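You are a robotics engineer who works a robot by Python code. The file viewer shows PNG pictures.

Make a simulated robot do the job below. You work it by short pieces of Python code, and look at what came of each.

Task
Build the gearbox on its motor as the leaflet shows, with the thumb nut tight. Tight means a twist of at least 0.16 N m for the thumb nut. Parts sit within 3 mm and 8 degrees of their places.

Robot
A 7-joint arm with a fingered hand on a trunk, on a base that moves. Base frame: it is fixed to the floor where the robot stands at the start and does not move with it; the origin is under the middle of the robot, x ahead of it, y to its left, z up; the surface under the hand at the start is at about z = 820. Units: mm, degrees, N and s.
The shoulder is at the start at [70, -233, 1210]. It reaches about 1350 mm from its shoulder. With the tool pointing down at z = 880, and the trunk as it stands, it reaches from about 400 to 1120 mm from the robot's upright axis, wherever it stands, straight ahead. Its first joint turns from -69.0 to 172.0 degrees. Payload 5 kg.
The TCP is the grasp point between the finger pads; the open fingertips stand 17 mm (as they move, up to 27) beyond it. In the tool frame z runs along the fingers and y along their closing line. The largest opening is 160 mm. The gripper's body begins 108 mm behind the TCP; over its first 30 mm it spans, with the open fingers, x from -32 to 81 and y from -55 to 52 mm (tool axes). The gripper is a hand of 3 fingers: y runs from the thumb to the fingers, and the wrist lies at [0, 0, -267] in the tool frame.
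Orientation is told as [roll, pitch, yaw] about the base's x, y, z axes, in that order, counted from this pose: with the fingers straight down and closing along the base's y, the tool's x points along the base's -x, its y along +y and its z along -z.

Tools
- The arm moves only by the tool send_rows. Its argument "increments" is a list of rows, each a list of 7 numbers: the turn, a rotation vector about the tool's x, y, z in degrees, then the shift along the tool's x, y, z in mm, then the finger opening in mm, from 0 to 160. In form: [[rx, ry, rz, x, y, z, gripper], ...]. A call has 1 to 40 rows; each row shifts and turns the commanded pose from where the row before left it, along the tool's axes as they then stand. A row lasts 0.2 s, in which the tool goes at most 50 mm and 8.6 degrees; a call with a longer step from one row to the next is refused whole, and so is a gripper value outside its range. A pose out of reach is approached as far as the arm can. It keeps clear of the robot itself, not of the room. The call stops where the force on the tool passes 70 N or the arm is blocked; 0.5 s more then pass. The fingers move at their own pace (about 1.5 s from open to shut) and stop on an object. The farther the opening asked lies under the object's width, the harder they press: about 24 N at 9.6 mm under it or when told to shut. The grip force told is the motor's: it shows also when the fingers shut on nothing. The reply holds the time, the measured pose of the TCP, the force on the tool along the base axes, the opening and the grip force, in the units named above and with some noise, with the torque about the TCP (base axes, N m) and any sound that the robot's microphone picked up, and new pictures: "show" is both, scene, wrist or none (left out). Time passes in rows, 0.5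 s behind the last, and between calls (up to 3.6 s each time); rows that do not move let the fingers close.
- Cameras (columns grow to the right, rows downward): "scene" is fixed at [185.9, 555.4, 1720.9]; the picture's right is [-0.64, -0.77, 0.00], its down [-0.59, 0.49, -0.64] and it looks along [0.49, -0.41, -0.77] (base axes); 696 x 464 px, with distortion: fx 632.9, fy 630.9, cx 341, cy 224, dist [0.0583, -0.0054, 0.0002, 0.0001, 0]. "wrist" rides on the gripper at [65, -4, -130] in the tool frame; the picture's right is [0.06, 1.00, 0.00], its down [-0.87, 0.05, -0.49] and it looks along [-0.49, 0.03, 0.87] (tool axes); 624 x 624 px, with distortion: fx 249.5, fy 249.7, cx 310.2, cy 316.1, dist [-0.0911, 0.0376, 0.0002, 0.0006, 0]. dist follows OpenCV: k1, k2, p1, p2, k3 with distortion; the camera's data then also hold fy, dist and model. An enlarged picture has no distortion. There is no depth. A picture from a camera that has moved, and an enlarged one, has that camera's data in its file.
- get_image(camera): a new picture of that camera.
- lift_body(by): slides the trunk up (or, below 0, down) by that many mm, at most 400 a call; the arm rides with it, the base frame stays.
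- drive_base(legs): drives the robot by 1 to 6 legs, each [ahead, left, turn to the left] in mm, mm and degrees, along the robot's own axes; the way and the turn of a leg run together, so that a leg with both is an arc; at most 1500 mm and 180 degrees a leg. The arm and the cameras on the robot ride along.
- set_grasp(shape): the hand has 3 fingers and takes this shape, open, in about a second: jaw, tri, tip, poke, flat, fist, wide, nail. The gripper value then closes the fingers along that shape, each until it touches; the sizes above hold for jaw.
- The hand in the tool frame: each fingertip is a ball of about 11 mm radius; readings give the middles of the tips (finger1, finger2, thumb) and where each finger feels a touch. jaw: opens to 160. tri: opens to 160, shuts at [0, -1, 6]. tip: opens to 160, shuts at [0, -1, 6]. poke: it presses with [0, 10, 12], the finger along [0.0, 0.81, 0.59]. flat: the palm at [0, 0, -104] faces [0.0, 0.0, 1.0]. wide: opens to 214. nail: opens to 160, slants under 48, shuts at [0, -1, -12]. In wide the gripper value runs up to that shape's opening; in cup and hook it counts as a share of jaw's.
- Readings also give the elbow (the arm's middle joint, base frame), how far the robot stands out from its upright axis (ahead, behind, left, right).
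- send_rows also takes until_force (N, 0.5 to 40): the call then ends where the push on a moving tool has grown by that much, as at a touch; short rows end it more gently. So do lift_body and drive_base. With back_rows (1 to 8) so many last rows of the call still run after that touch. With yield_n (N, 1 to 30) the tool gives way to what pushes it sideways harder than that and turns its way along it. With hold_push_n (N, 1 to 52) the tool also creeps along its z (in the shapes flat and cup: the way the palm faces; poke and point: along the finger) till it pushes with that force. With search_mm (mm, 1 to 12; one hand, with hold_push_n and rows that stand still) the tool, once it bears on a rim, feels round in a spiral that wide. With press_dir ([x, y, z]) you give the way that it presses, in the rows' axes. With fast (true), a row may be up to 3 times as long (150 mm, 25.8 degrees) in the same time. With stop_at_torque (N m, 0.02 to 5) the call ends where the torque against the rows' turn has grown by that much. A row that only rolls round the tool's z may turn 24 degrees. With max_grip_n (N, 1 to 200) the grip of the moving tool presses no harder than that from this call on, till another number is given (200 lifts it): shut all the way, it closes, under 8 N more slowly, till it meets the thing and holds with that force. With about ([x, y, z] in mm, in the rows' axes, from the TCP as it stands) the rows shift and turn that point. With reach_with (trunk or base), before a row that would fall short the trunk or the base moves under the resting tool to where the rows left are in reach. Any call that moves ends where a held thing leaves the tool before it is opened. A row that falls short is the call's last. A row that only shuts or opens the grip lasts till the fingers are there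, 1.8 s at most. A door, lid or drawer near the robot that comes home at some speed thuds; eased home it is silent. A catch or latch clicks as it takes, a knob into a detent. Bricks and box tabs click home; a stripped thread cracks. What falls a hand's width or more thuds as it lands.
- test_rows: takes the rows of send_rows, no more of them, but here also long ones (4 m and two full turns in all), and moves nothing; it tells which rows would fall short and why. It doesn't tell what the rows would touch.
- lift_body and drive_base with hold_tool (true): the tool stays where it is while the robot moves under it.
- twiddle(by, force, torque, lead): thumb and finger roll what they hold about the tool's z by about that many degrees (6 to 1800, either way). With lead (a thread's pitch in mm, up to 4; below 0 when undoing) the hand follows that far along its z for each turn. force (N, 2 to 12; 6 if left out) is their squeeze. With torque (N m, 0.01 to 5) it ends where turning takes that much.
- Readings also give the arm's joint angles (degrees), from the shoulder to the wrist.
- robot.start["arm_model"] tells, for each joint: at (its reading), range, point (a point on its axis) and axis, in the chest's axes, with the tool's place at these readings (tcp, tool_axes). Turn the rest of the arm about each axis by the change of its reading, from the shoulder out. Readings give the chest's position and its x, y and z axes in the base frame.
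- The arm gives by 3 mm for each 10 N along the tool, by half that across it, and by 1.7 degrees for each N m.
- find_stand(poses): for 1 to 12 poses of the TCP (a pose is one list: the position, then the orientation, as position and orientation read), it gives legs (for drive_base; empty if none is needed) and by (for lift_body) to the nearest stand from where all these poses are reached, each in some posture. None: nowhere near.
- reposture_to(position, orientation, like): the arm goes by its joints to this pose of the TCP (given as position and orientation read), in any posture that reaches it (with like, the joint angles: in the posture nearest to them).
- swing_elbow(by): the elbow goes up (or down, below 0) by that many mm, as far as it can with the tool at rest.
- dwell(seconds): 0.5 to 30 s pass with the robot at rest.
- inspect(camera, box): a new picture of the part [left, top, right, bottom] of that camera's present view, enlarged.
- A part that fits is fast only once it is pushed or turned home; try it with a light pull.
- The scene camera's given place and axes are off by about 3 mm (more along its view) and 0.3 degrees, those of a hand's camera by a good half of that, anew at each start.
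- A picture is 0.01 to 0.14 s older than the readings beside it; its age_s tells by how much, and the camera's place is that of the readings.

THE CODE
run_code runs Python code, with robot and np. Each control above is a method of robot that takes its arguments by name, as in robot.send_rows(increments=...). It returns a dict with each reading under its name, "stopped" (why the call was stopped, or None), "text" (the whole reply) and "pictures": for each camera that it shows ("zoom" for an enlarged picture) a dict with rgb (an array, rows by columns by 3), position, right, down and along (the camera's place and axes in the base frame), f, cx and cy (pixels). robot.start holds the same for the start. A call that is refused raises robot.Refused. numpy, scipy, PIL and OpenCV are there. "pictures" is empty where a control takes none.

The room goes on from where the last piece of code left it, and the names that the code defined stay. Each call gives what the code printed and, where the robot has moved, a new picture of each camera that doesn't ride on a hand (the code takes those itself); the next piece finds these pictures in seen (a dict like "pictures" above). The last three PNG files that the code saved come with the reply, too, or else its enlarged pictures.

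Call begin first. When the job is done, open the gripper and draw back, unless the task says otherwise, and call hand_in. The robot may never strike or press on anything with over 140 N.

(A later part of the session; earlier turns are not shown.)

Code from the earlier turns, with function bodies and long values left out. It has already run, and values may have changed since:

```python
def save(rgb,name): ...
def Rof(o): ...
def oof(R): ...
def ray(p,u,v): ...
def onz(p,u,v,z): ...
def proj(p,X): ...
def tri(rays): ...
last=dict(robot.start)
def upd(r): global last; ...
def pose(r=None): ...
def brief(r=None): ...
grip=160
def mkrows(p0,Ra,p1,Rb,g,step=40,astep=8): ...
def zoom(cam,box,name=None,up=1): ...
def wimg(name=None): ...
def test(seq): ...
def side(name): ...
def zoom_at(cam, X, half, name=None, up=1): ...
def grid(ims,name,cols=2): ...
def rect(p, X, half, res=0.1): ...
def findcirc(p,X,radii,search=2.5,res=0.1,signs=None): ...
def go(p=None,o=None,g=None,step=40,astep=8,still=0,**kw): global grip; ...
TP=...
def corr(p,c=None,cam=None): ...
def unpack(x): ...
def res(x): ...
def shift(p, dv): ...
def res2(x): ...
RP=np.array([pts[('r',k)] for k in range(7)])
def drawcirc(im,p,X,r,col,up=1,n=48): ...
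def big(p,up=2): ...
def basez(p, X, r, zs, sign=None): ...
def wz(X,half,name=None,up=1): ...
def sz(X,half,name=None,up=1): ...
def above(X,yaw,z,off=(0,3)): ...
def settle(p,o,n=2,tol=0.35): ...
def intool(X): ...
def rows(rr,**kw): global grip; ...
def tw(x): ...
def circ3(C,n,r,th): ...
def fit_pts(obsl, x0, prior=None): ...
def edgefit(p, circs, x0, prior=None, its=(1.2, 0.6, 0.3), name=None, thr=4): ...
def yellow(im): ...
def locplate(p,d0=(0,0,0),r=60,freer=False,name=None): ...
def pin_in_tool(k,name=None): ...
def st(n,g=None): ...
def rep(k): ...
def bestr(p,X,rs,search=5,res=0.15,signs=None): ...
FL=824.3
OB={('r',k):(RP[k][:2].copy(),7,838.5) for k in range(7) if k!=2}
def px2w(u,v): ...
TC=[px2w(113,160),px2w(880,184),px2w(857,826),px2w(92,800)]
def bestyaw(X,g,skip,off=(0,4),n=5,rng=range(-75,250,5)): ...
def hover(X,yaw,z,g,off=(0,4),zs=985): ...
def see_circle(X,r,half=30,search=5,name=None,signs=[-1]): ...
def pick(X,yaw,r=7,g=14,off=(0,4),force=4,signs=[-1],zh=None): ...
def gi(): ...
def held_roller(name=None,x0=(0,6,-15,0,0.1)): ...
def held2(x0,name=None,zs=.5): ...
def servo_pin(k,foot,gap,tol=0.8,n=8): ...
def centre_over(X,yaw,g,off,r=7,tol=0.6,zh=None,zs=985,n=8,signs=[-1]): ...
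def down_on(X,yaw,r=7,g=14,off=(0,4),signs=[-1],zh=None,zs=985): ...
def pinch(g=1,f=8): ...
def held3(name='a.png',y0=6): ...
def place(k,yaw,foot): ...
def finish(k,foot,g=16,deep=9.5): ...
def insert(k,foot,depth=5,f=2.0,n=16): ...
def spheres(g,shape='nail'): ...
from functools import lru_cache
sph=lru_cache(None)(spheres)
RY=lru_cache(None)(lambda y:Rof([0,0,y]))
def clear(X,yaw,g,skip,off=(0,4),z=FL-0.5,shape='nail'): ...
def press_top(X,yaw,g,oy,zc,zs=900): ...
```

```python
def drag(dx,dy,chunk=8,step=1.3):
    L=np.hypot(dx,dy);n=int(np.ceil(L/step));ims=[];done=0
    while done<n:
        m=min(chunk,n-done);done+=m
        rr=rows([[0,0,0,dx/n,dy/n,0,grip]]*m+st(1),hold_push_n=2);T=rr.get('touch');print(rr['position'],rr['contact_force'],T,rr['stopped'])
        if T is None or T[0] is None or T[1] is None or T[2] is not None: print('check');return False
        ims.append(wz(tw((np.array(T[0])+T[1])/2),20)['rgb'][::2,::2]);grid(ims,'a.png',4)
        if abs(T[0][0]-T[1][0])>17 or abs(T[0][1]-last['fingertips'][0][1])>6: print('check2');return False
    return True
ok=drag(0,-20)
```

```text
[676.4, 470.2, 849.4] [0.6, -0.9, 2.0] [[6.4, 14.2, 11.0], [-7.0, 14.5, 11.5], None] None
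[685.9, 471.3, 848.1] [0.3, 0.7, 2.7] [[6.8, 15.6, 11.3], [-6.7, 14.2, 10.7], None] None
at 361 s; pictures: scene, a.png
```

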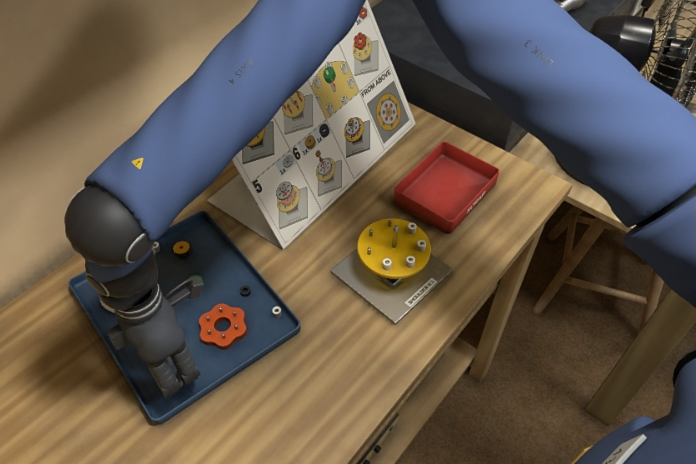

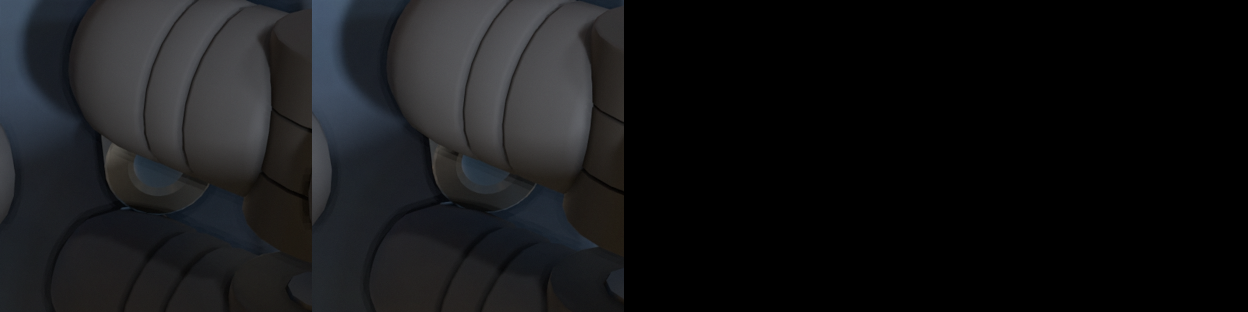

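```python
ok=drag(6,-45)
def liftoff(k):
    T=last['touch'];Xg=tw((np.array(T[0])+T[1])/2);Xg[2]=838.6;yaw=oof(pose()[1])[2];yaw+=360*(yaw<-100)
    rows([[0,0,0,0,0,-1.5,grip]]*4+[[0,0,0,0,0,-5,grip]]*4+st(1))
    go(above(Xg,yaw,pose()[0][2],(0,-2)),None,step=8,still=2)
    Xc,sc=see_circle(Xg,7,search=6,name='b.png');print(Xg,Xc,sc)
    RP[k]=Xc;OB[('r',k)]=(Xc[:2],7,838.5);print(bestyaw(RP[k],13,[('r',k)],n=8))
if ok: liftoff(0)
```

```text
[695.7, 469.2, 845.3] [-1.1, -0.4, 0.4] None None
check
at 363 s; pictures: scene
```

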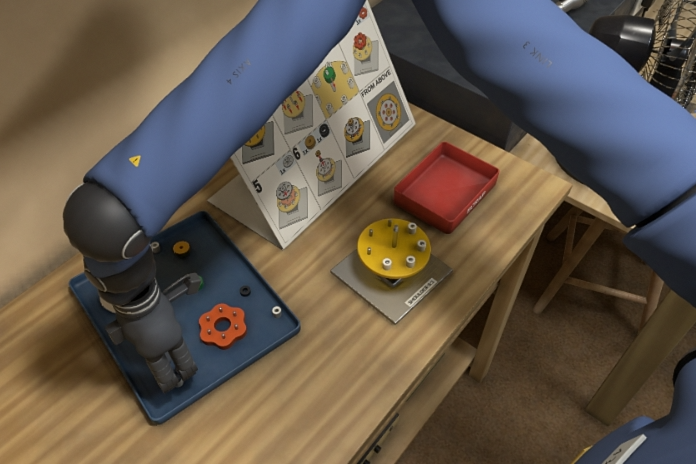

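```python
wz(tw([0,20,12]),45,'a.png');sz(tw([0,20,15]),60,'b.png');gi()
```

```text
open 5.7 gf 0.1 tips [[15.0, 13.8, 7.0], [-14.9, 13.9, 6.1], [0.5, -14.0, 4.7]] touch None F None
at 363 s; pictures: a.png, b.png
```

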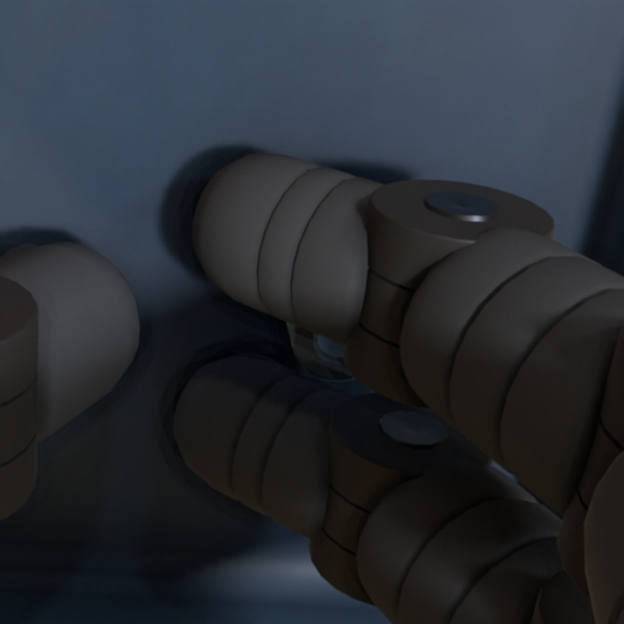

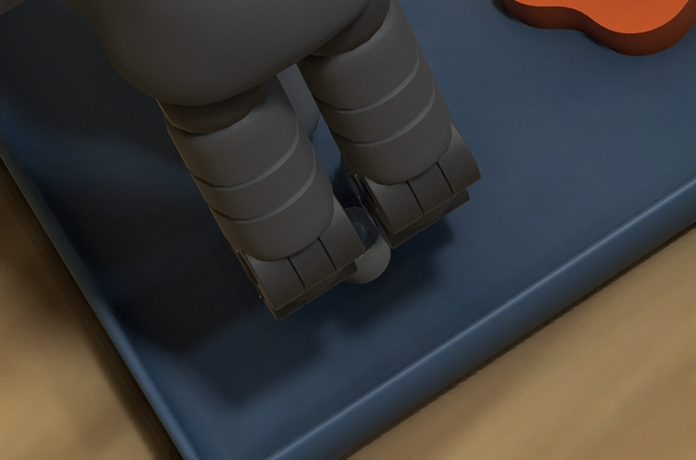

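```python
def refind(k,Xg,search=8):
    Xg=np.array([Xg[0],Xg[1],838.6]);yaw=oof(pose()[1])[2];yaw+=360*(yaw<-100)
    rows([[0,0,0,0,0,-1.5,grip]]*4+[[0,0,0,0,0,-6,grip]]*4+st(1))
    go(above(Xg,yaw,pose()[0][2],(0,-2)),None,g=20,step=8,still=3)
    Xc,sc=see_circle(Xg,7,search=search,name='b.png');print(Xg,Xc,sc)
    RP[k]=Xc;OB[('r',k)]=(Xc[:2],7,838.5);print(bestyaw(RP[k],13,[('r',k)],n=8))
refind(0,tw([0,26,7]))
```

```text
[669.74 470.08 838.6 ] [671.14 470.48 838.6 ] 7.704745901955499
[(210, 1.1, 'rim3'), (0, 0.9, 'rim0'), (-5, 0.7, 'rim0'), (205, 0.4, 'rim0'), (-35, 0.3, 'rim3'), (5, 0.1, 'rim0'), (-10, -0.1, 'rim0'), (-30, -0.3, 'rim0')]
at 366 s; pictures: scene, b.png
```

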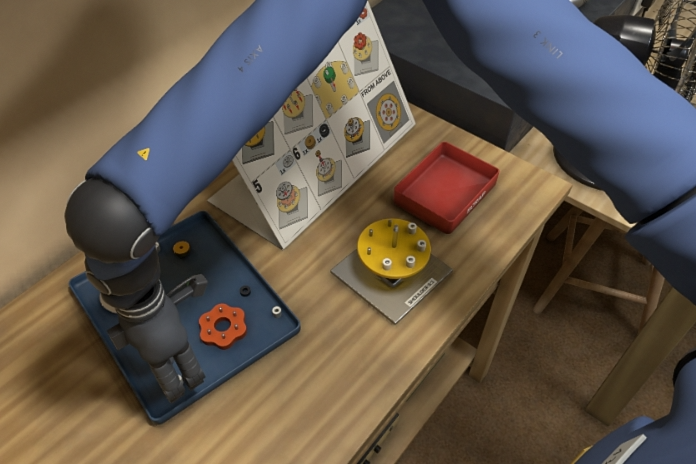

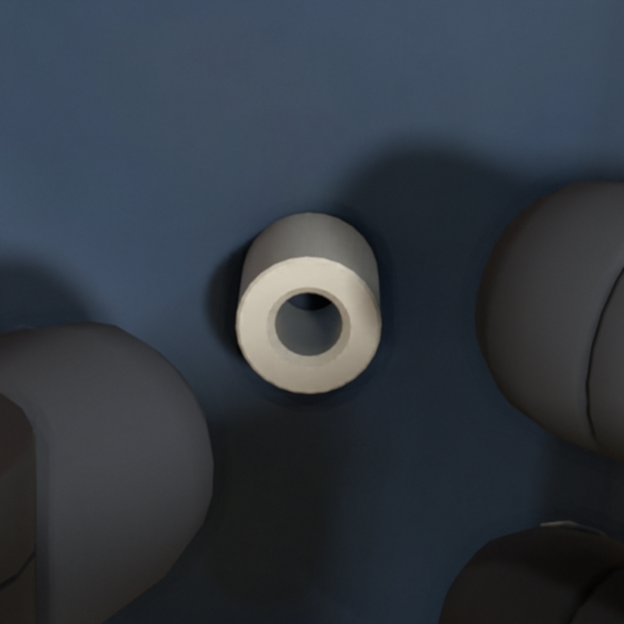

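```python
ok=press_top(RP[0],88,6,10.5,11.3,zs=880)
if ok:
    ok=drag(3,-45,chunk=6)
```

```text
first look [670.84 469.28 838.6 ] 3.031498453579843
 seen [-1.58 10.94 16.33] 1.8
t 373.6 pos [681.7, 468.9, 849.5] ori [-0.4, -0.1, 88.0] F [-0.3, -0.7, 0.1] T [0.0, 0.0, -0.02] open 6.2 gf 0.1 stop stopped in row 11: the force on the tool changed by as much as was asked; the commanded pose now lies on the row's line, as far along as the tool got
 open 6.2 gf 0.1 tips [[14.9, 12.5, 6.1], [-15.3, 13.2, 6.3], [-0.6, -15.4, 4.9]] touch [[7.2, 11.7, 11.0], [-7.2, 10.5, 10.5], None] F None
[689.9, 469.2, 847.5] [-0.5, 0.6, 1.8] [[7.3, 12.4, 10.2], [-6.8, 12.3, 9.7], None] None
[696.9, 467.2, 848.9] [-0.2, 0.4, 1.5] [[6.3, 10.9, 9.5], [-6.8, 12.5, 10.2], None] None
[705.5, 466.3, 848.0] [-0.7, 1.4, 1.0] [[7.2, 11.7, 9.9], [-7.7, 11.5, 10.5], None] None
[712.2, 464.6, 848.2] [-0.1, 0.1, 2.7] [[6.6, 11.1, 9.5], [-6.7, 11.1, 10.0], None] None
[721.4, 464.8, 847.7] [-0.1, 0.4, 2.5] [[7.1, 10.4, 10.4], [-7.1, 10.7, 9.5], None] None
[728.2, 464.4, 847.5] [-0.3, 0.4, 1.4] [[7.0, 10.3, 8.8], [-6.8, 11.5, 9.1], None] None
at 384 s; pictures: scene, b.png, a.png
```

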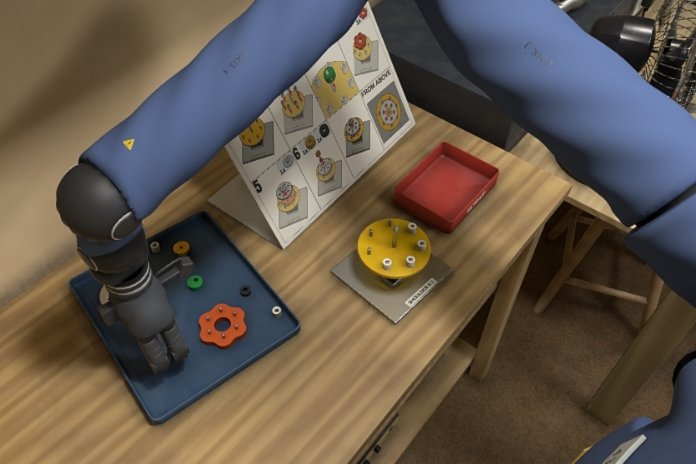

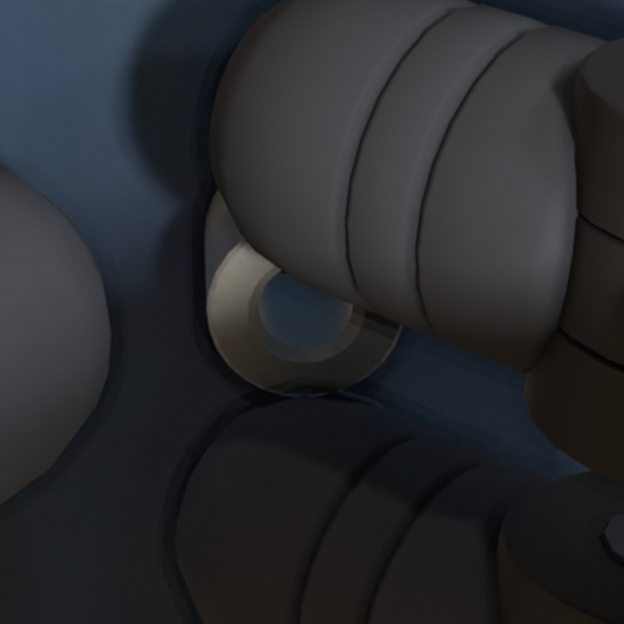

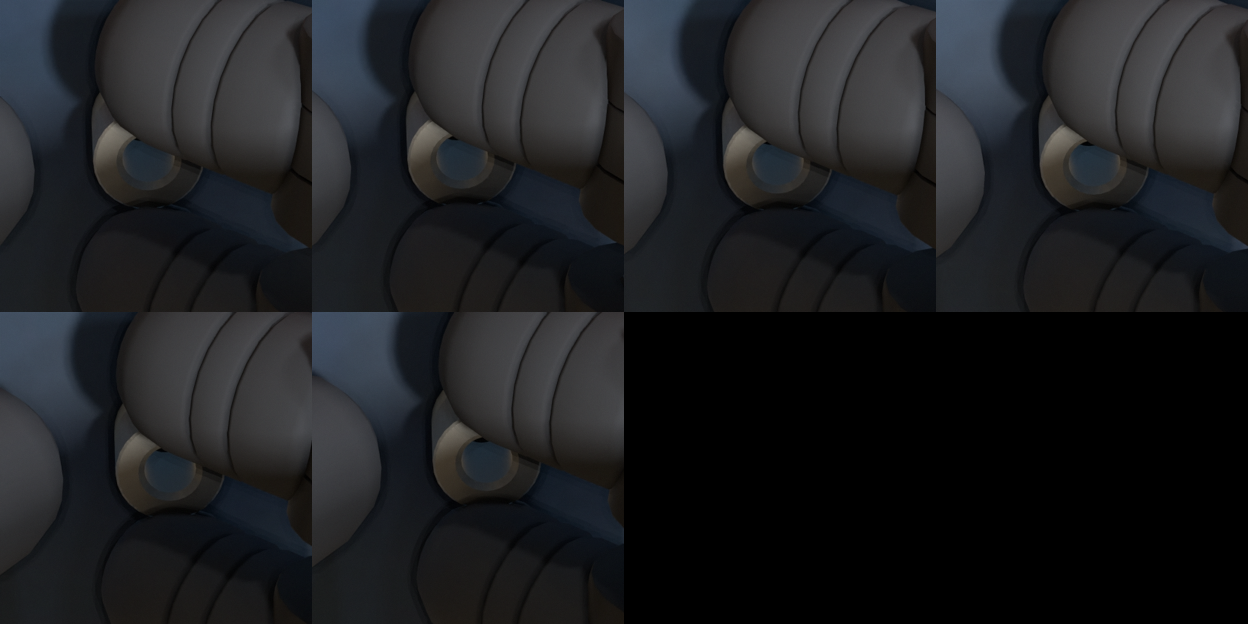

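```python
refind(0,tw([0,8,10]),search=5)
go([730,440,930],None,g=6)
test([[800,400,930,0,0,0],[880,370,930,0,0,-45],[900,369,930,0,0,-80],[905,369,850,0,0,-80],[905,369,850,0,0,-90],[860,377,850,0,0,-90]])
print(last['text'])
```

```text
[720.28 464.69 838.6 ] [717.98 469.69 838.6 ] 3.315856598007182
[(90, 26.7, 'rim3'), (95, 25.9, 'rim3'), (100, 25.4, 'rim3'), (105, 25.3, 'rim3'), (85, 24.6, 'rim0'), (110, 23.4, 'rim0'), (245, 22.3, 'rim0'), (80, 21.2, 'rim0')]
every row is in reach
fingertips at the last pose, as now bent (base frame): [[873.0, 393.0, 844.0], [874.0, 363.0, 844.0], [845.0, 378.0, 846.0]]
time_s: 387.5
position: [730.1, 439.6, 930.8]
orientation: [-0.5, -0.3, 88.1]
contact_force: [-0.2, -0.6, -0.3]
torque: [0.03, 0.0, 0.01]
opening: 8.3
gripper_force: 0.1
shape: tip
fingertips: [[15.8, 14.1, 5.6], [-14.8, 15.1, 6.0], [0.5, -14.0, 3.5]]
joint angles: [115.6, 15.3, -115.4, 102.8, -66.8, 19.3, 10.7]
elbow: [656.4, 37.4, 1433.8]
joints allow a turn about the tool's z of: [160.0, -190.0]
trunk travel left (down, up): [-600.0, 340.0]
robot x, y, heading: [16.2, 252.0, 12.6]
stands out: [804.0, 280.0, 280.0, 436.0]
chest position: [26.5, 249.9, 1210.1]
chest axes: [[0.9759, 0.2183, -0.0046], [-0.2183, 0.9759, 0.0024], [0.0051, -0.0013, 1.0]]
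at 387 s; pictures: scene, b.png
```

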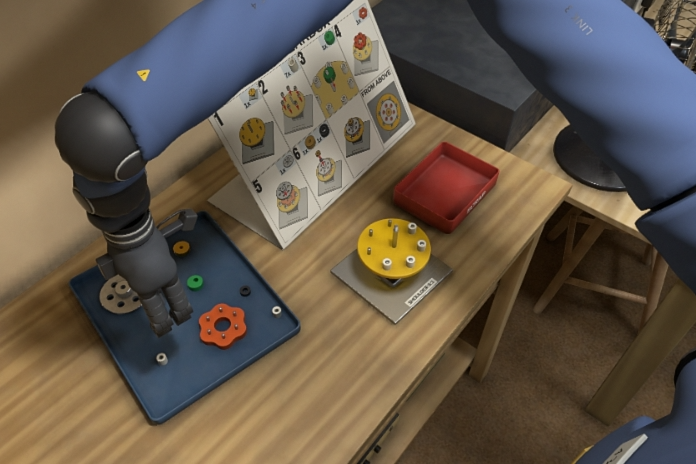

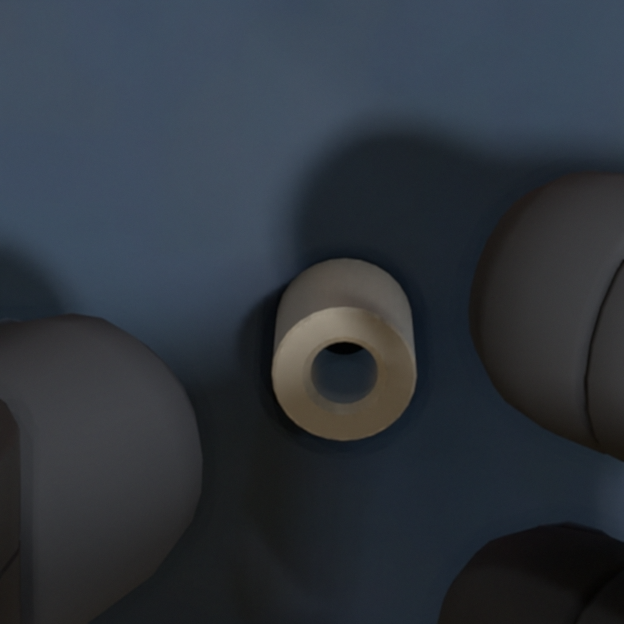

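```python
ok=press_top(RP[6],-90,6,12.0,11.3,zs=920)
print(last['text'])
```

```text
first look [916.52 372.15 838.61] 2.728565465140693
early touch None
time_s: 396.9
position: [905.8, 367.8, 857.0]
orientation: [-0.2, 0.3, -90.2]
contact_force: [-1.4, 1.1, -0.3]
mean force: [-0.1, 0.28, 2.17]
torque: [0.0, -0.02, 0.0]
opening: 6.3
gripper_force: 0.1
shape: tip
fingertips: [[15.4, 14.5, 6.0], [-14.5, 14.4, 5.4], [0.5, -14.9, 4.9]]
joint angles: [105.4, 18.5, -116.6, 80.5, -70.7, 17.9, 164.5]
elbow: [685.3, 12.8, 1337.8]
joints allow a turn about the tool's z of: [10.0, -350.0]
trunk travel left (down, up): [-601.0, 339.0]
robot x, y, heading: [16.2, 252.0, 12.6]
stands out: [959.0, 280.0, 280.0, 482.0]
chest position: [27.8, 249.9, 1210.2]
chest axes: [[0.9759, 0.218, -0.0055], [-0.218, 0.976, 0.0027], [0.006, -0.0014, 1.0]]
stopped in row 5: the force on the tool changed by as much as was asked; the commanded pose now lies on the row's line, as far along as the tool got
at 397 s; pictures: scene, 793_zoom.png
```

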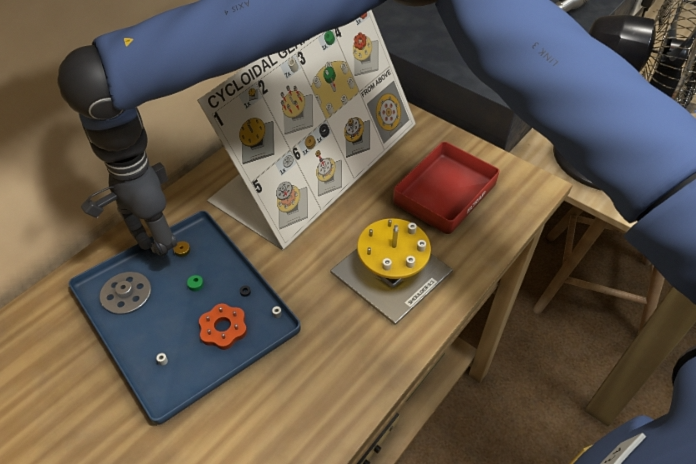

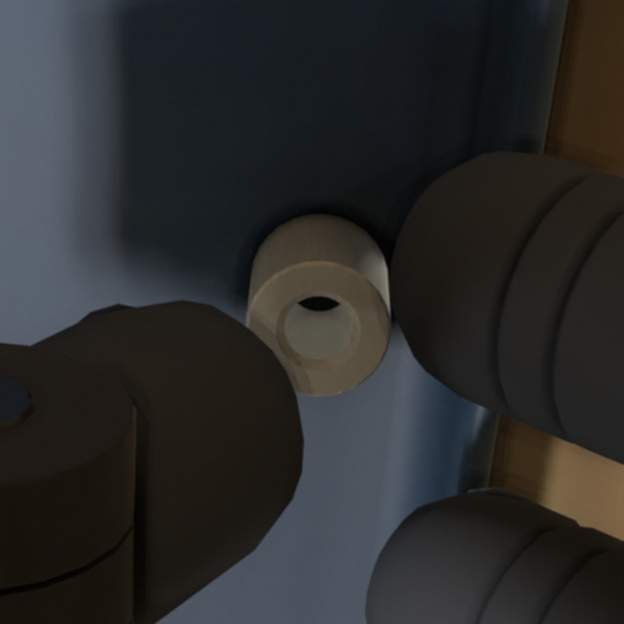

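```python
upd(robot.dwell(seconds=1));print(last['mean force'],last['torque'],last.get('touch'),last['position'])
p=wz(RP[6],30,'a.png');Xc,sc=findcirc(p,RP[6],[7.0,4.1],search=4,res=.1,signs=[-1,1]);print(intool(Xc),sc)
sz(RP[6],60,'b.png')
zoom('scene',[40,0,420,260],'c.png')
```

```text
[0.0, 0.12, 0.0] [0.0, 0.04, 0.02] None [905.8, 367.9, 857.2]
[ 0.99 10.18 18.56] 2.7753565254865356
at 398 s; pictures: scene, a.png, b.png, c.png
```

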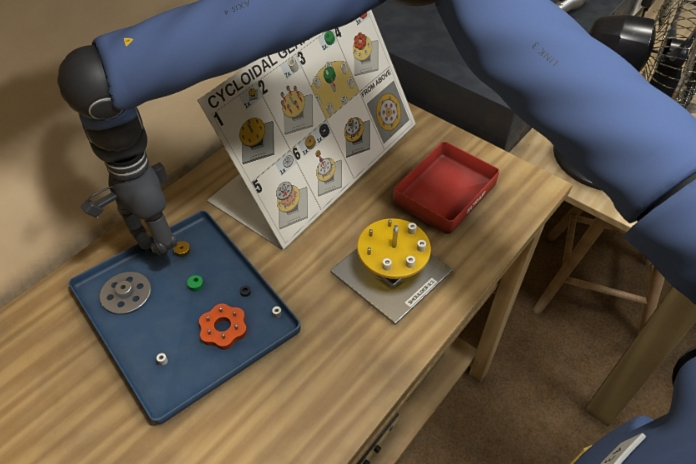

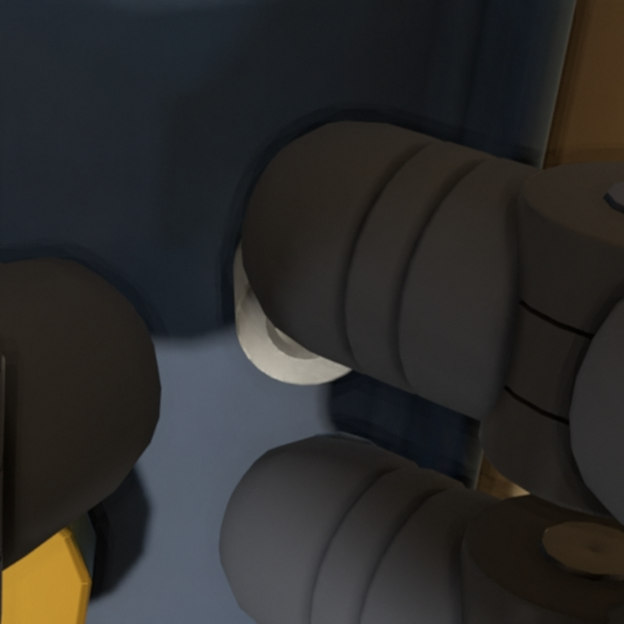

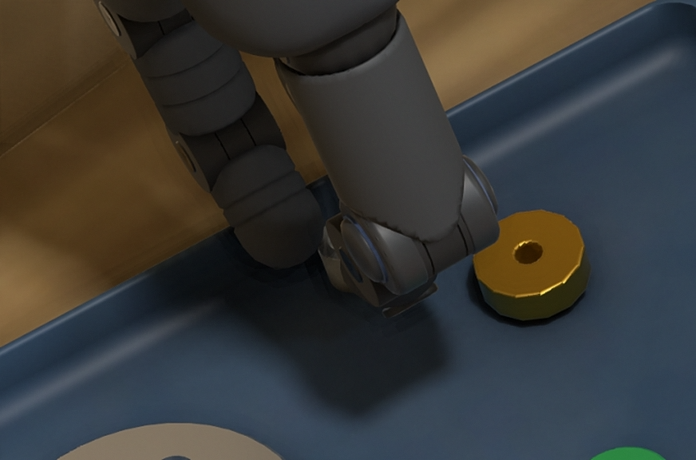

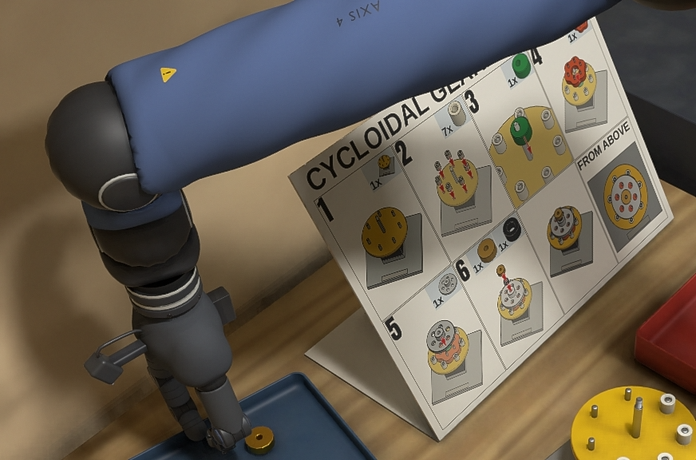

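```python
def centre_press(X,g,oy):
    for i in range(6):
        p=wz(X,22,'a.png');Xc,sc=findcirc(p,X,[7.0,4.1],search=3.5,res=.1,signs=[-1,1]);t=intool(Xc);e=t[:2]-[-.8,oy];print(' seen',t,round(sc,1))
        if sc<1.3 or (abs(e[0])<.8 and abs(e[1])<1.3): break
        rows([[0,0,0,e[0]*.45,e[1]*.45,0,g]]+st(2))
    rr=rows([[0,0,0,0,0,0.7,g]]*16+st(2),until_force=1.5);brief();gi();wz(X,22,'b.png')
    T=rr.get('touch');return T is not None and T[0] is not None and T[1] is not None
ok=centre_press(RP[6],6,12)
```

```text
seen [ 0.99 10.18 18.56] 2.7
 seen [ 1.   12.88 18.85] 2.7
 seen [-0.3  12.68 17.85] 2.8
t 402.1 pos [903.1, 370.3, 849.1] ori [-0.2, 0.3, -90.2] F [0.0, 0.4, -0.1] T [-0.02, 0.02, 0.01] open 6.2 gf 0.1 stop stopped in row 12: the force on the tool changed by as much as was asked; the commanded pose now lies on the row's line, as far along as the tool got
 open 6.2 gf 0.1 tips [[15.4, 14.5, 6.0], [-15.5, 13.0, 5.7], [0.5, -14.9, 4.9]] touch None F None
at 402 s; pictures: scene, a.png, b.png
```

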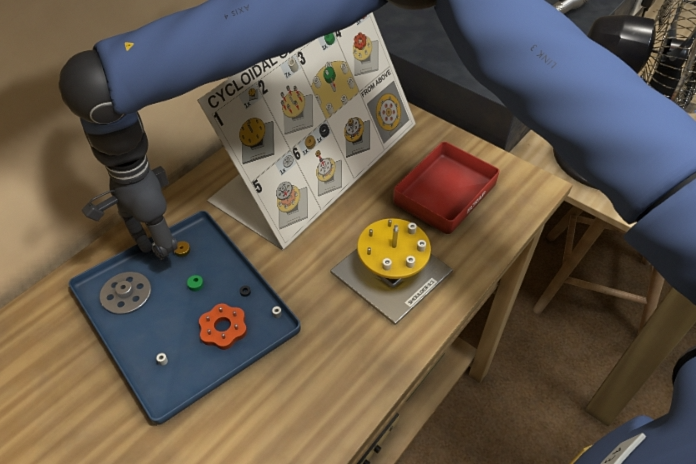

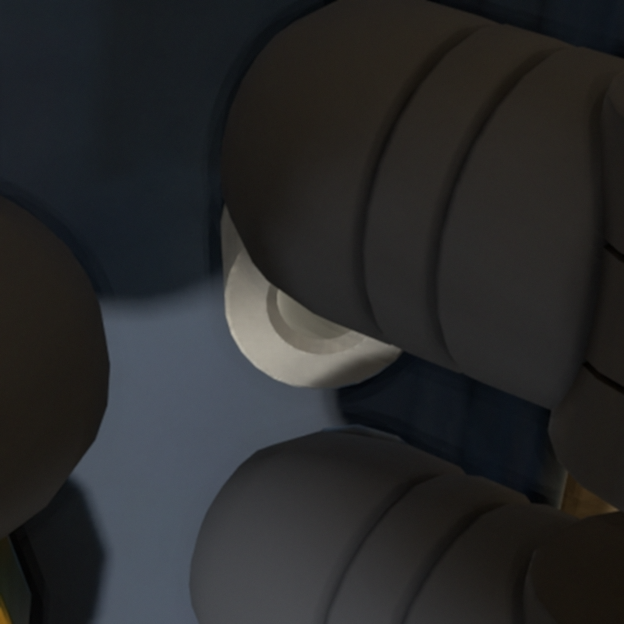

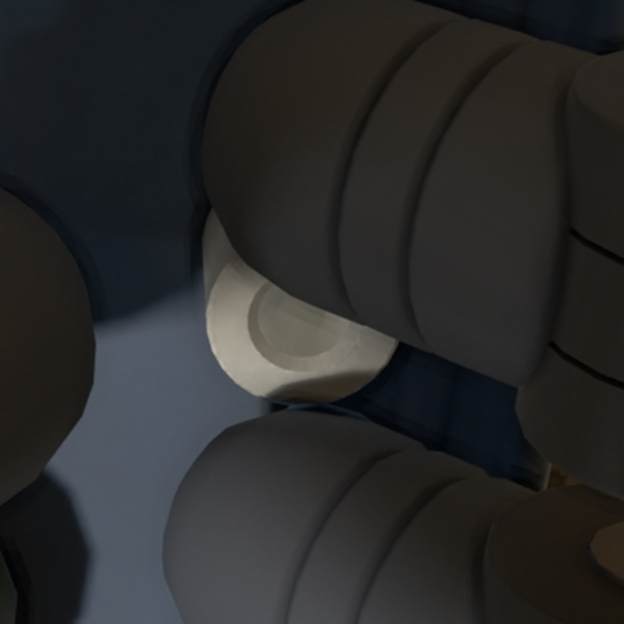

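```python
rr=rows(st(4),hold_push_n=2);brief();gi()
T=rr.get('touch')
if T is not None and T[0] is not None and T[1] is not None:
    ok=drag(9,-45,chunk=6)
```

```text
t 403.0 pos [903.3, 370.2, 850.6] ori [-0.2, 0.3, -90.2] F [-0.6, -0.1, 1.3] T [-0.02, 0.0, -0.02] open 6.3 gf 0.0 stop None
 open 6.3 gf 0.0 tips [[15.4, 14.5, 6.0], [-15.5, 13.0, 5.7], [0.5, -14.9, 4.9]] touch [[9.4, 20.2, 9.9], [-13.9, 23.9, 7.5], None] F [-0.59, -0.41, 1.5]
[896.9, 372.0, 848.6] [0.0, 0.4, 3.0] [[6.9, 13.6, 10.6], [-7.2, 13.8, 12.0], None] None
[890.3, 372.9, 848.5] [0.6, 0.2, 0.6] [[7.0, 12.9, 10.1], [-7.2, 14.0, 9.6], None] None
[881.3, 373.4, 847.2] [-0.3, 0.0, 2.9] [[6.6, 13.8, 9.7], [-6.2, 13.0, 9.6], None] None
[875.2, 374.8, 847.7] [0.4, -0.2, 1.8] [[6.4, 13.4, 9.9], [-8.7, 13.1, 10.4], None] None
[868.5, 375.9, 847.6] [0.3, 0.4, 2.5] [[7.3, 13.2, 10.2], [-5.9, 12.8, 9.4], None] None
[860.8, 376.8, 848.2] [1.8, 1.1, 3.2] [[7.3, 12.8, 10.4], [-5.6, 13.4, 10.7], None] None
at 414 s; pictures: scene, a.png
```

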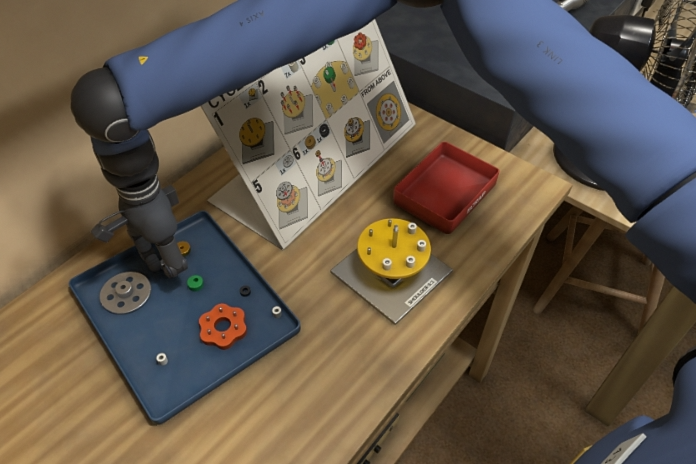

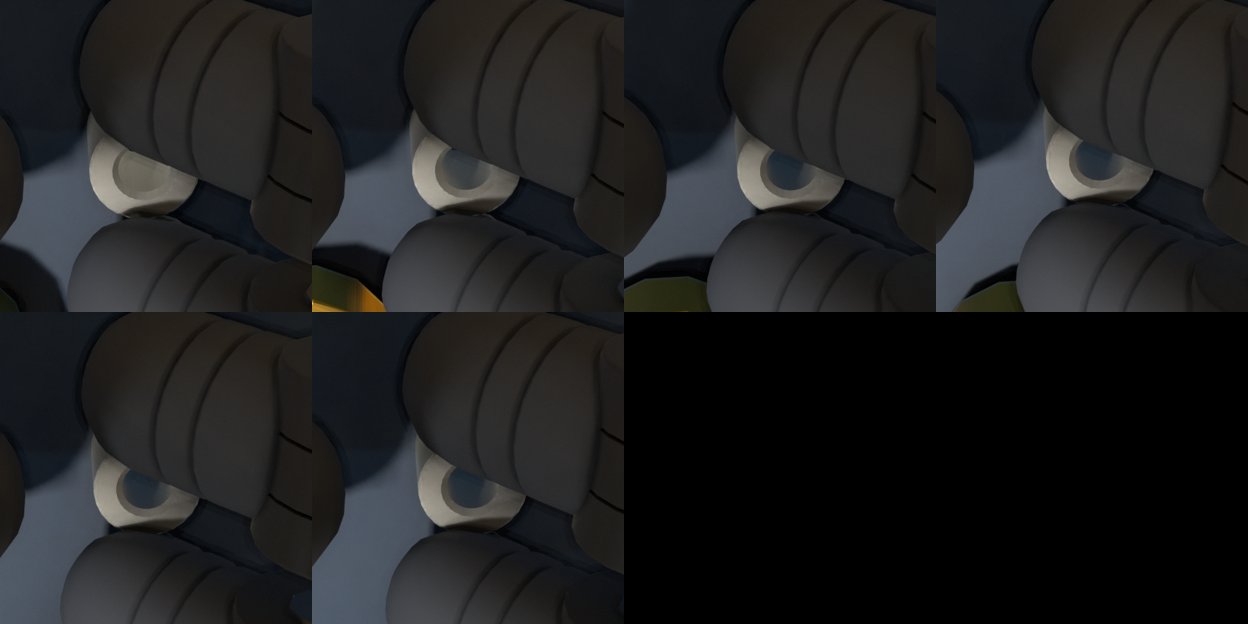

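```python
refind(6,tw([0,12,10]),search=6)
hover([700,330,0],-2,930,40,(0,0),zs=930)
upd(robot.set_grasp(shape='nail'));rows(st(9,40));gi()
for d in [(0,0),(0,8),(0,14),(8,15),(15,16)]: print(d,clear(RP[1][:2]+d,-2,40,[('r',1)],(0,31),831.5))
sz([790,400,830],170,'a.png',2)
```

```text
[872.78 376.81 838.6 ] [873.88 376.71 838.6 ] 4.967295815547307
[(70, 5.4, 'rim1'), (105, 5.2, 'rim1'), (110, 5.2, 'nut'), (75, 4.5, 'rim1'), (65, 4.3, 'out'), (100, 4.3, 'rim1'), (80, 3.8, 'rim1'), (115, 3.8, 'nut')]
 open 40.1 gf 0.0 tips [[15.0, 31.2, -12.3], [-14.7, 29.3, -12.5], [0.5, -32.3, -13.0]] touch None F [-0.08, 0.03, 0.0]
(0, 0) (np.float64(4.5), 'rim2')
(0, 8) (np.float64(6.3), 'disc')
(0, 14) (np.float64(3.8), 'disc')
(8, 15) (np.float64(2.3), 'dpins')
(15, 16) (np.float64(0.1), 'dpins')
at 427 s; pictures: scene, b.png, a.png
```

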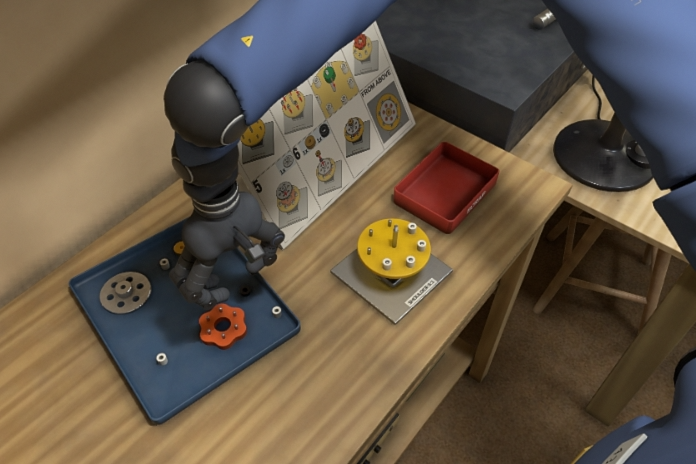

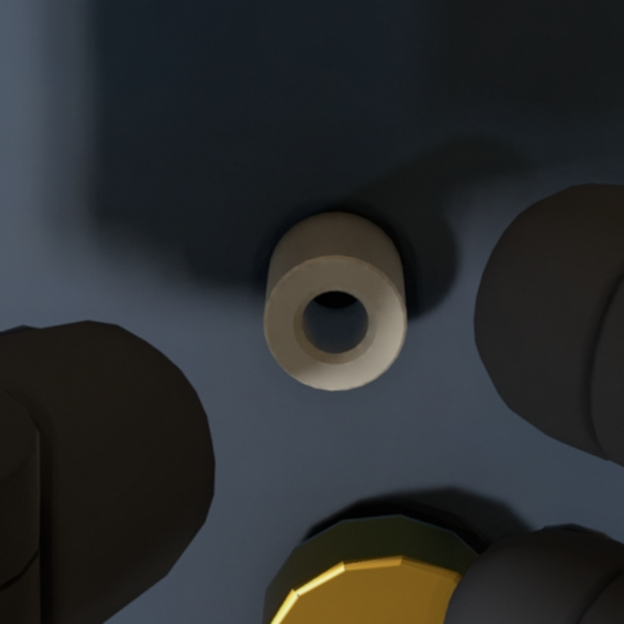

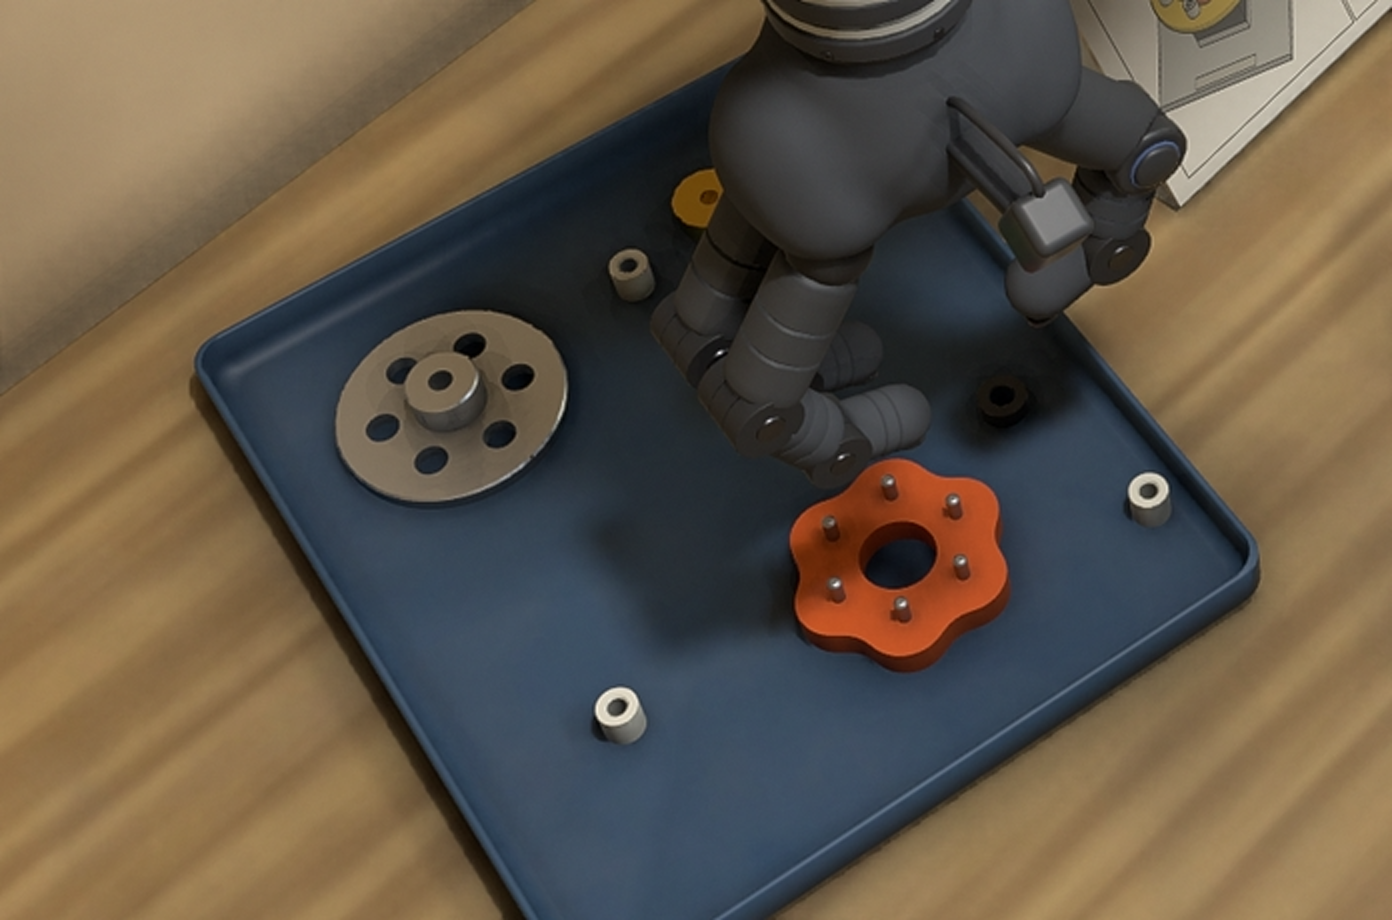

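```python
del OB['dpins'];D0=TP['disc'][:2];OB['disc']=(D0,34.5,836.5)
for j in range(6):
    u=np.array([np.cos(np.radians(88+60*j)),np.sin(np.radians(88+60*j))]);OB[('dl',j)]=(D0+27*u,13,836.5);OB[('dp',j)]=(D0+24.7*u,2.5,846.5)
o=[]
for dx in range(0,34,3):
    for dy in range(12,30,2):
        b=bestyaw(RP[1][:2]+[dx,dy],11,[('r',1)],n=1,rng=list(range(40,125,3))+list(range(220,275,3)))[0]
        o.append((b[1],dx,dy,b[0],b[2],[float(clear(RP[1][:2]+[dx,dy],y,40,[('r',1)],(0,31),831.5)[0]) for y in(-2,5,12)]))
for a in sorted(o,key=lambda a:-a[0])[:10]:print(a)
print([clear(RP[1][:2],y,40,[('r',1)],(0,31),831.5) for y in(-2,5,12)])
```

```text
(3.8, 15, 14, 70, 'rim2', [2.6, 2.2, 2.8])
(3.6, 15, 16, 67, 'rim2', [0.8, 0.5, 1.6])
(3.5, 15, 12, 73, 'sp', [3.3, 3.2, 3.3])
(3.5, 15, 18, 64, 'rim2', [-0.9, -1.0, 0.3])
(3.3, 18, 18, 64, ('dl', 3), [-1.4, -2.2, -1.6])
(3.2, 15, 20, 64, ('dl', 2), [-2.5, -2.4, -0.8])
(3.2, 18, 16, 67, 'sp', [0.4, -0.6, -0.2])
(2.8, 18, 14, 70, 'sp', [2.2, 1.2, 1.3])
(2.5, 12, 12, 76, 'rim3', [3.5, 3.5, 3.9])
(2.5, 12, 14, 76, 'rim3', [3.1, 3.1, 3.4])
[(np.float64(4.5), 'rim2'), (np.float64(2.8), 'rim2'), (np.float64(1.1), 'rim2')]
at 427 s; pictures: none, as the robot has not moved
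```

```python
ok=press_top(RP[1],0,40,31.5,-6.5,zs=900)
```

```text
first look [672.1  284.81 838.61] 5.236925802297062
 seen [-1.37 31.9  -2.1 ] 2.3
t 434.1 pos [672.1, 254.6, 832.1] ori [0.1, -0.2, 0.3] F [-0.3, -1.3, 2.7] T [0.05, -0.02, 0.0] open 39.9 gf 0.0 stop stopped in row 8: the force on the tool changed by as much as was asked; the commanded pose now lies on the row's line, as far along as the tool got
 open 39.9 gf 0.0 tips [[15.6, 30.0, -12.3], [-15.4, 31.2, -12.6], [0.5, -32.3, -13.0]] touch [[7.5, 30.6, -6.5], [-7.1, 32.1, -6.3], None] F None
at 434 s; pictures: scene, a.png, b.png
```

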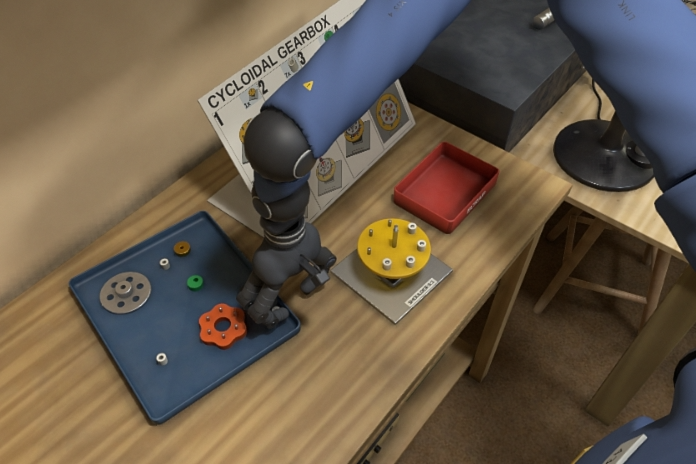

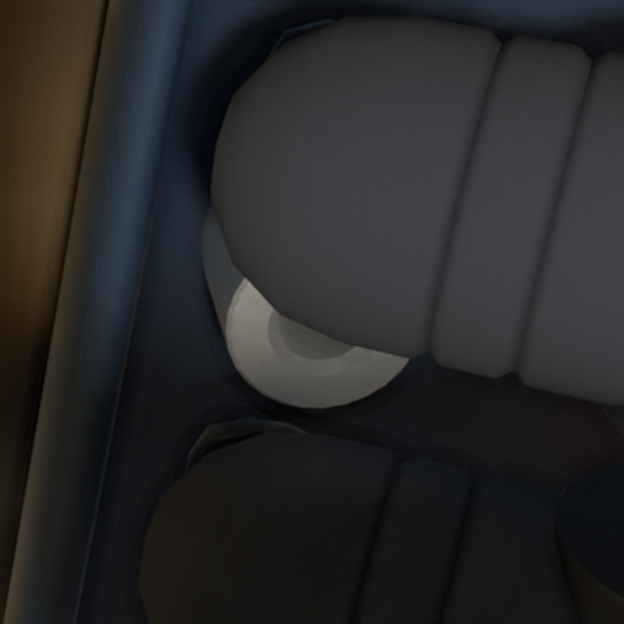

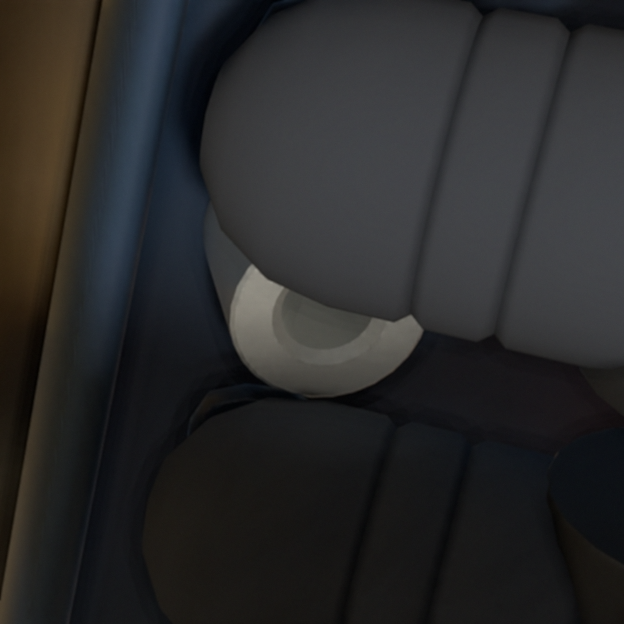

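```python
ok=drag(0,7,chunk=6) and drag(-15,7.5,chunk=7)
T=last.get('touch');print(ok)
if ok: refind(1,tw((np.array(T[0])+T[1])/2),search=5)
```

```text
[671.5, 261.4, 832.0] [-0.4, -0.4, 2.1] [[6.7, 31.1, -6.0], [-7.2, 32.1, -6.1], None] None
[680.7, 266.1, 832.4] [0.0, -0.4, 1.8] [[6.1, 31.0, -5.7], [-7.2, 31.4, -5.0], None] None
[688.1, 269.3, 830.5] [-0.7, -0.4, 2.9] [[7.1, 30.5, -6.0], [-7.4, 31.0, -5.8], None] None
True
[688.07 300.03 838.6 ] [688.67 300.33 838.6 ] 7.460613098409441
[(70, 2.2, 'sp'), (65, 2.0, 'rim2'), (75, 0.3, 'sp'), (80, -0.9, 'sp'), (95, -1.3, 'sp'), (60, -1.5, 'rim2'), (85, -1.5, 'sp'), (90, -1.6, 'sp')]
at 445 s; pictures: scene, a.png, b.png
```

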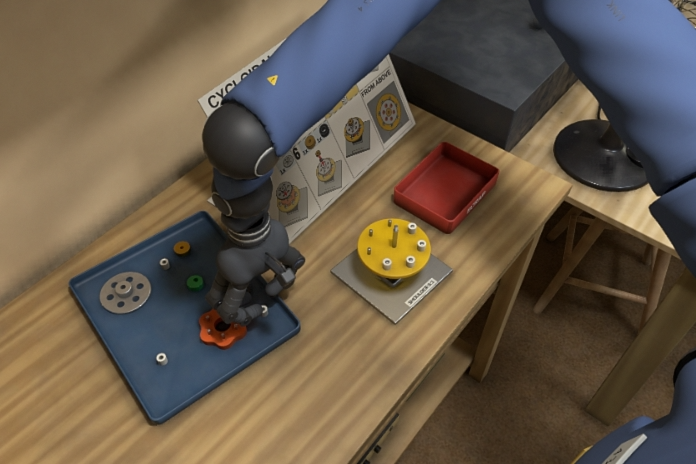

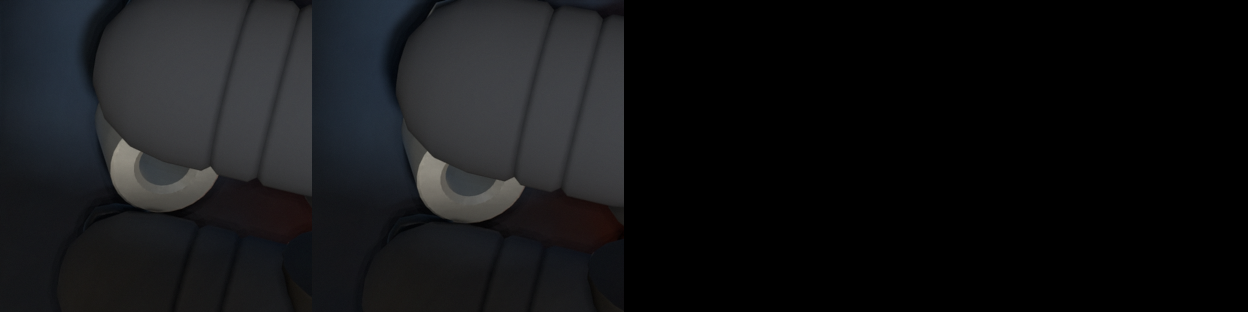

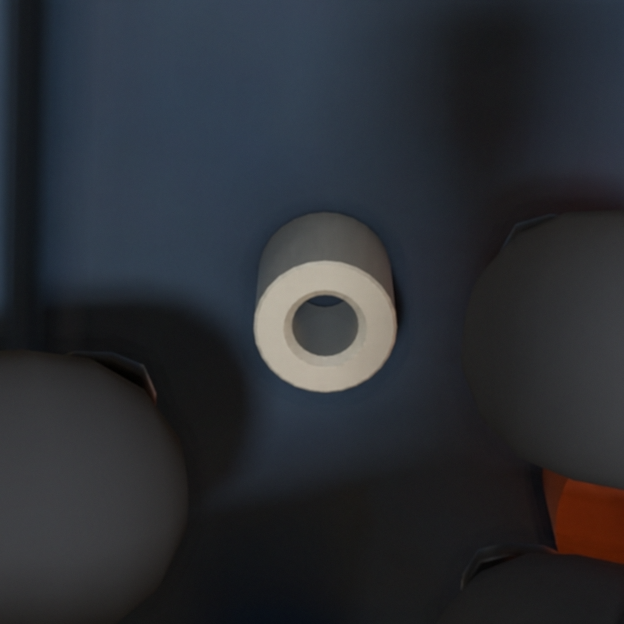

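```python
ok=down_on(RP[1],69,g=11,off=(-0.5,4.5),zs=875)
if ok: pinch()
```

```text
seen [-2.49  4.54  9.68] 4.1
 seen [-1.55  6.11  9.99] 4.2
 seen [-0.93  3.61 10.39] 4.3
 seen [-2.46  5.83 -8.31] 4.8
 touch [None, [-15.1, 16.5, -1.4], None] [692.5, 298.6, 822.8] True
 seen [ -0.19   4.39 -15.81] 5.4
 open 0.2 gf 5.6 tips [[14.8, 7.6, -12.8], [-15.4, 9.0, -11.9], [0.2, -11.1, -14.3]] touch [[7.7, 5.7, -13.0], [-6.3, 6.1, -12.6], [0.7, -1.8, -12.8]] F [0.04, -0.03, 0.33]
 open 0.2 gf 5.7 tips [[14.8, 7.6, -12.8], [-15.4, 9.0, -11.9], [0.2, -11.1, -14.3]] touch [[8.1, 6.1, -12.5], [-6.6, 6.5, -13.2], [-0.3, -1.0, -12.5]] F [0.22, -0.16, 0.02]
 open 0.2 gf 5.6 tips [[14.8, 7.6, -12.8], [-15.4, 9.0, -11.9], [0.2, -11.1, -14.3]] touch [[6.8, 5.6, -13.4], [-7.4, 6.5, -13.5], [0.2, -0.3, -12.9]] F [0.01, -0.2, 0.01]
at 458 s; pictures: scene, b.png
```

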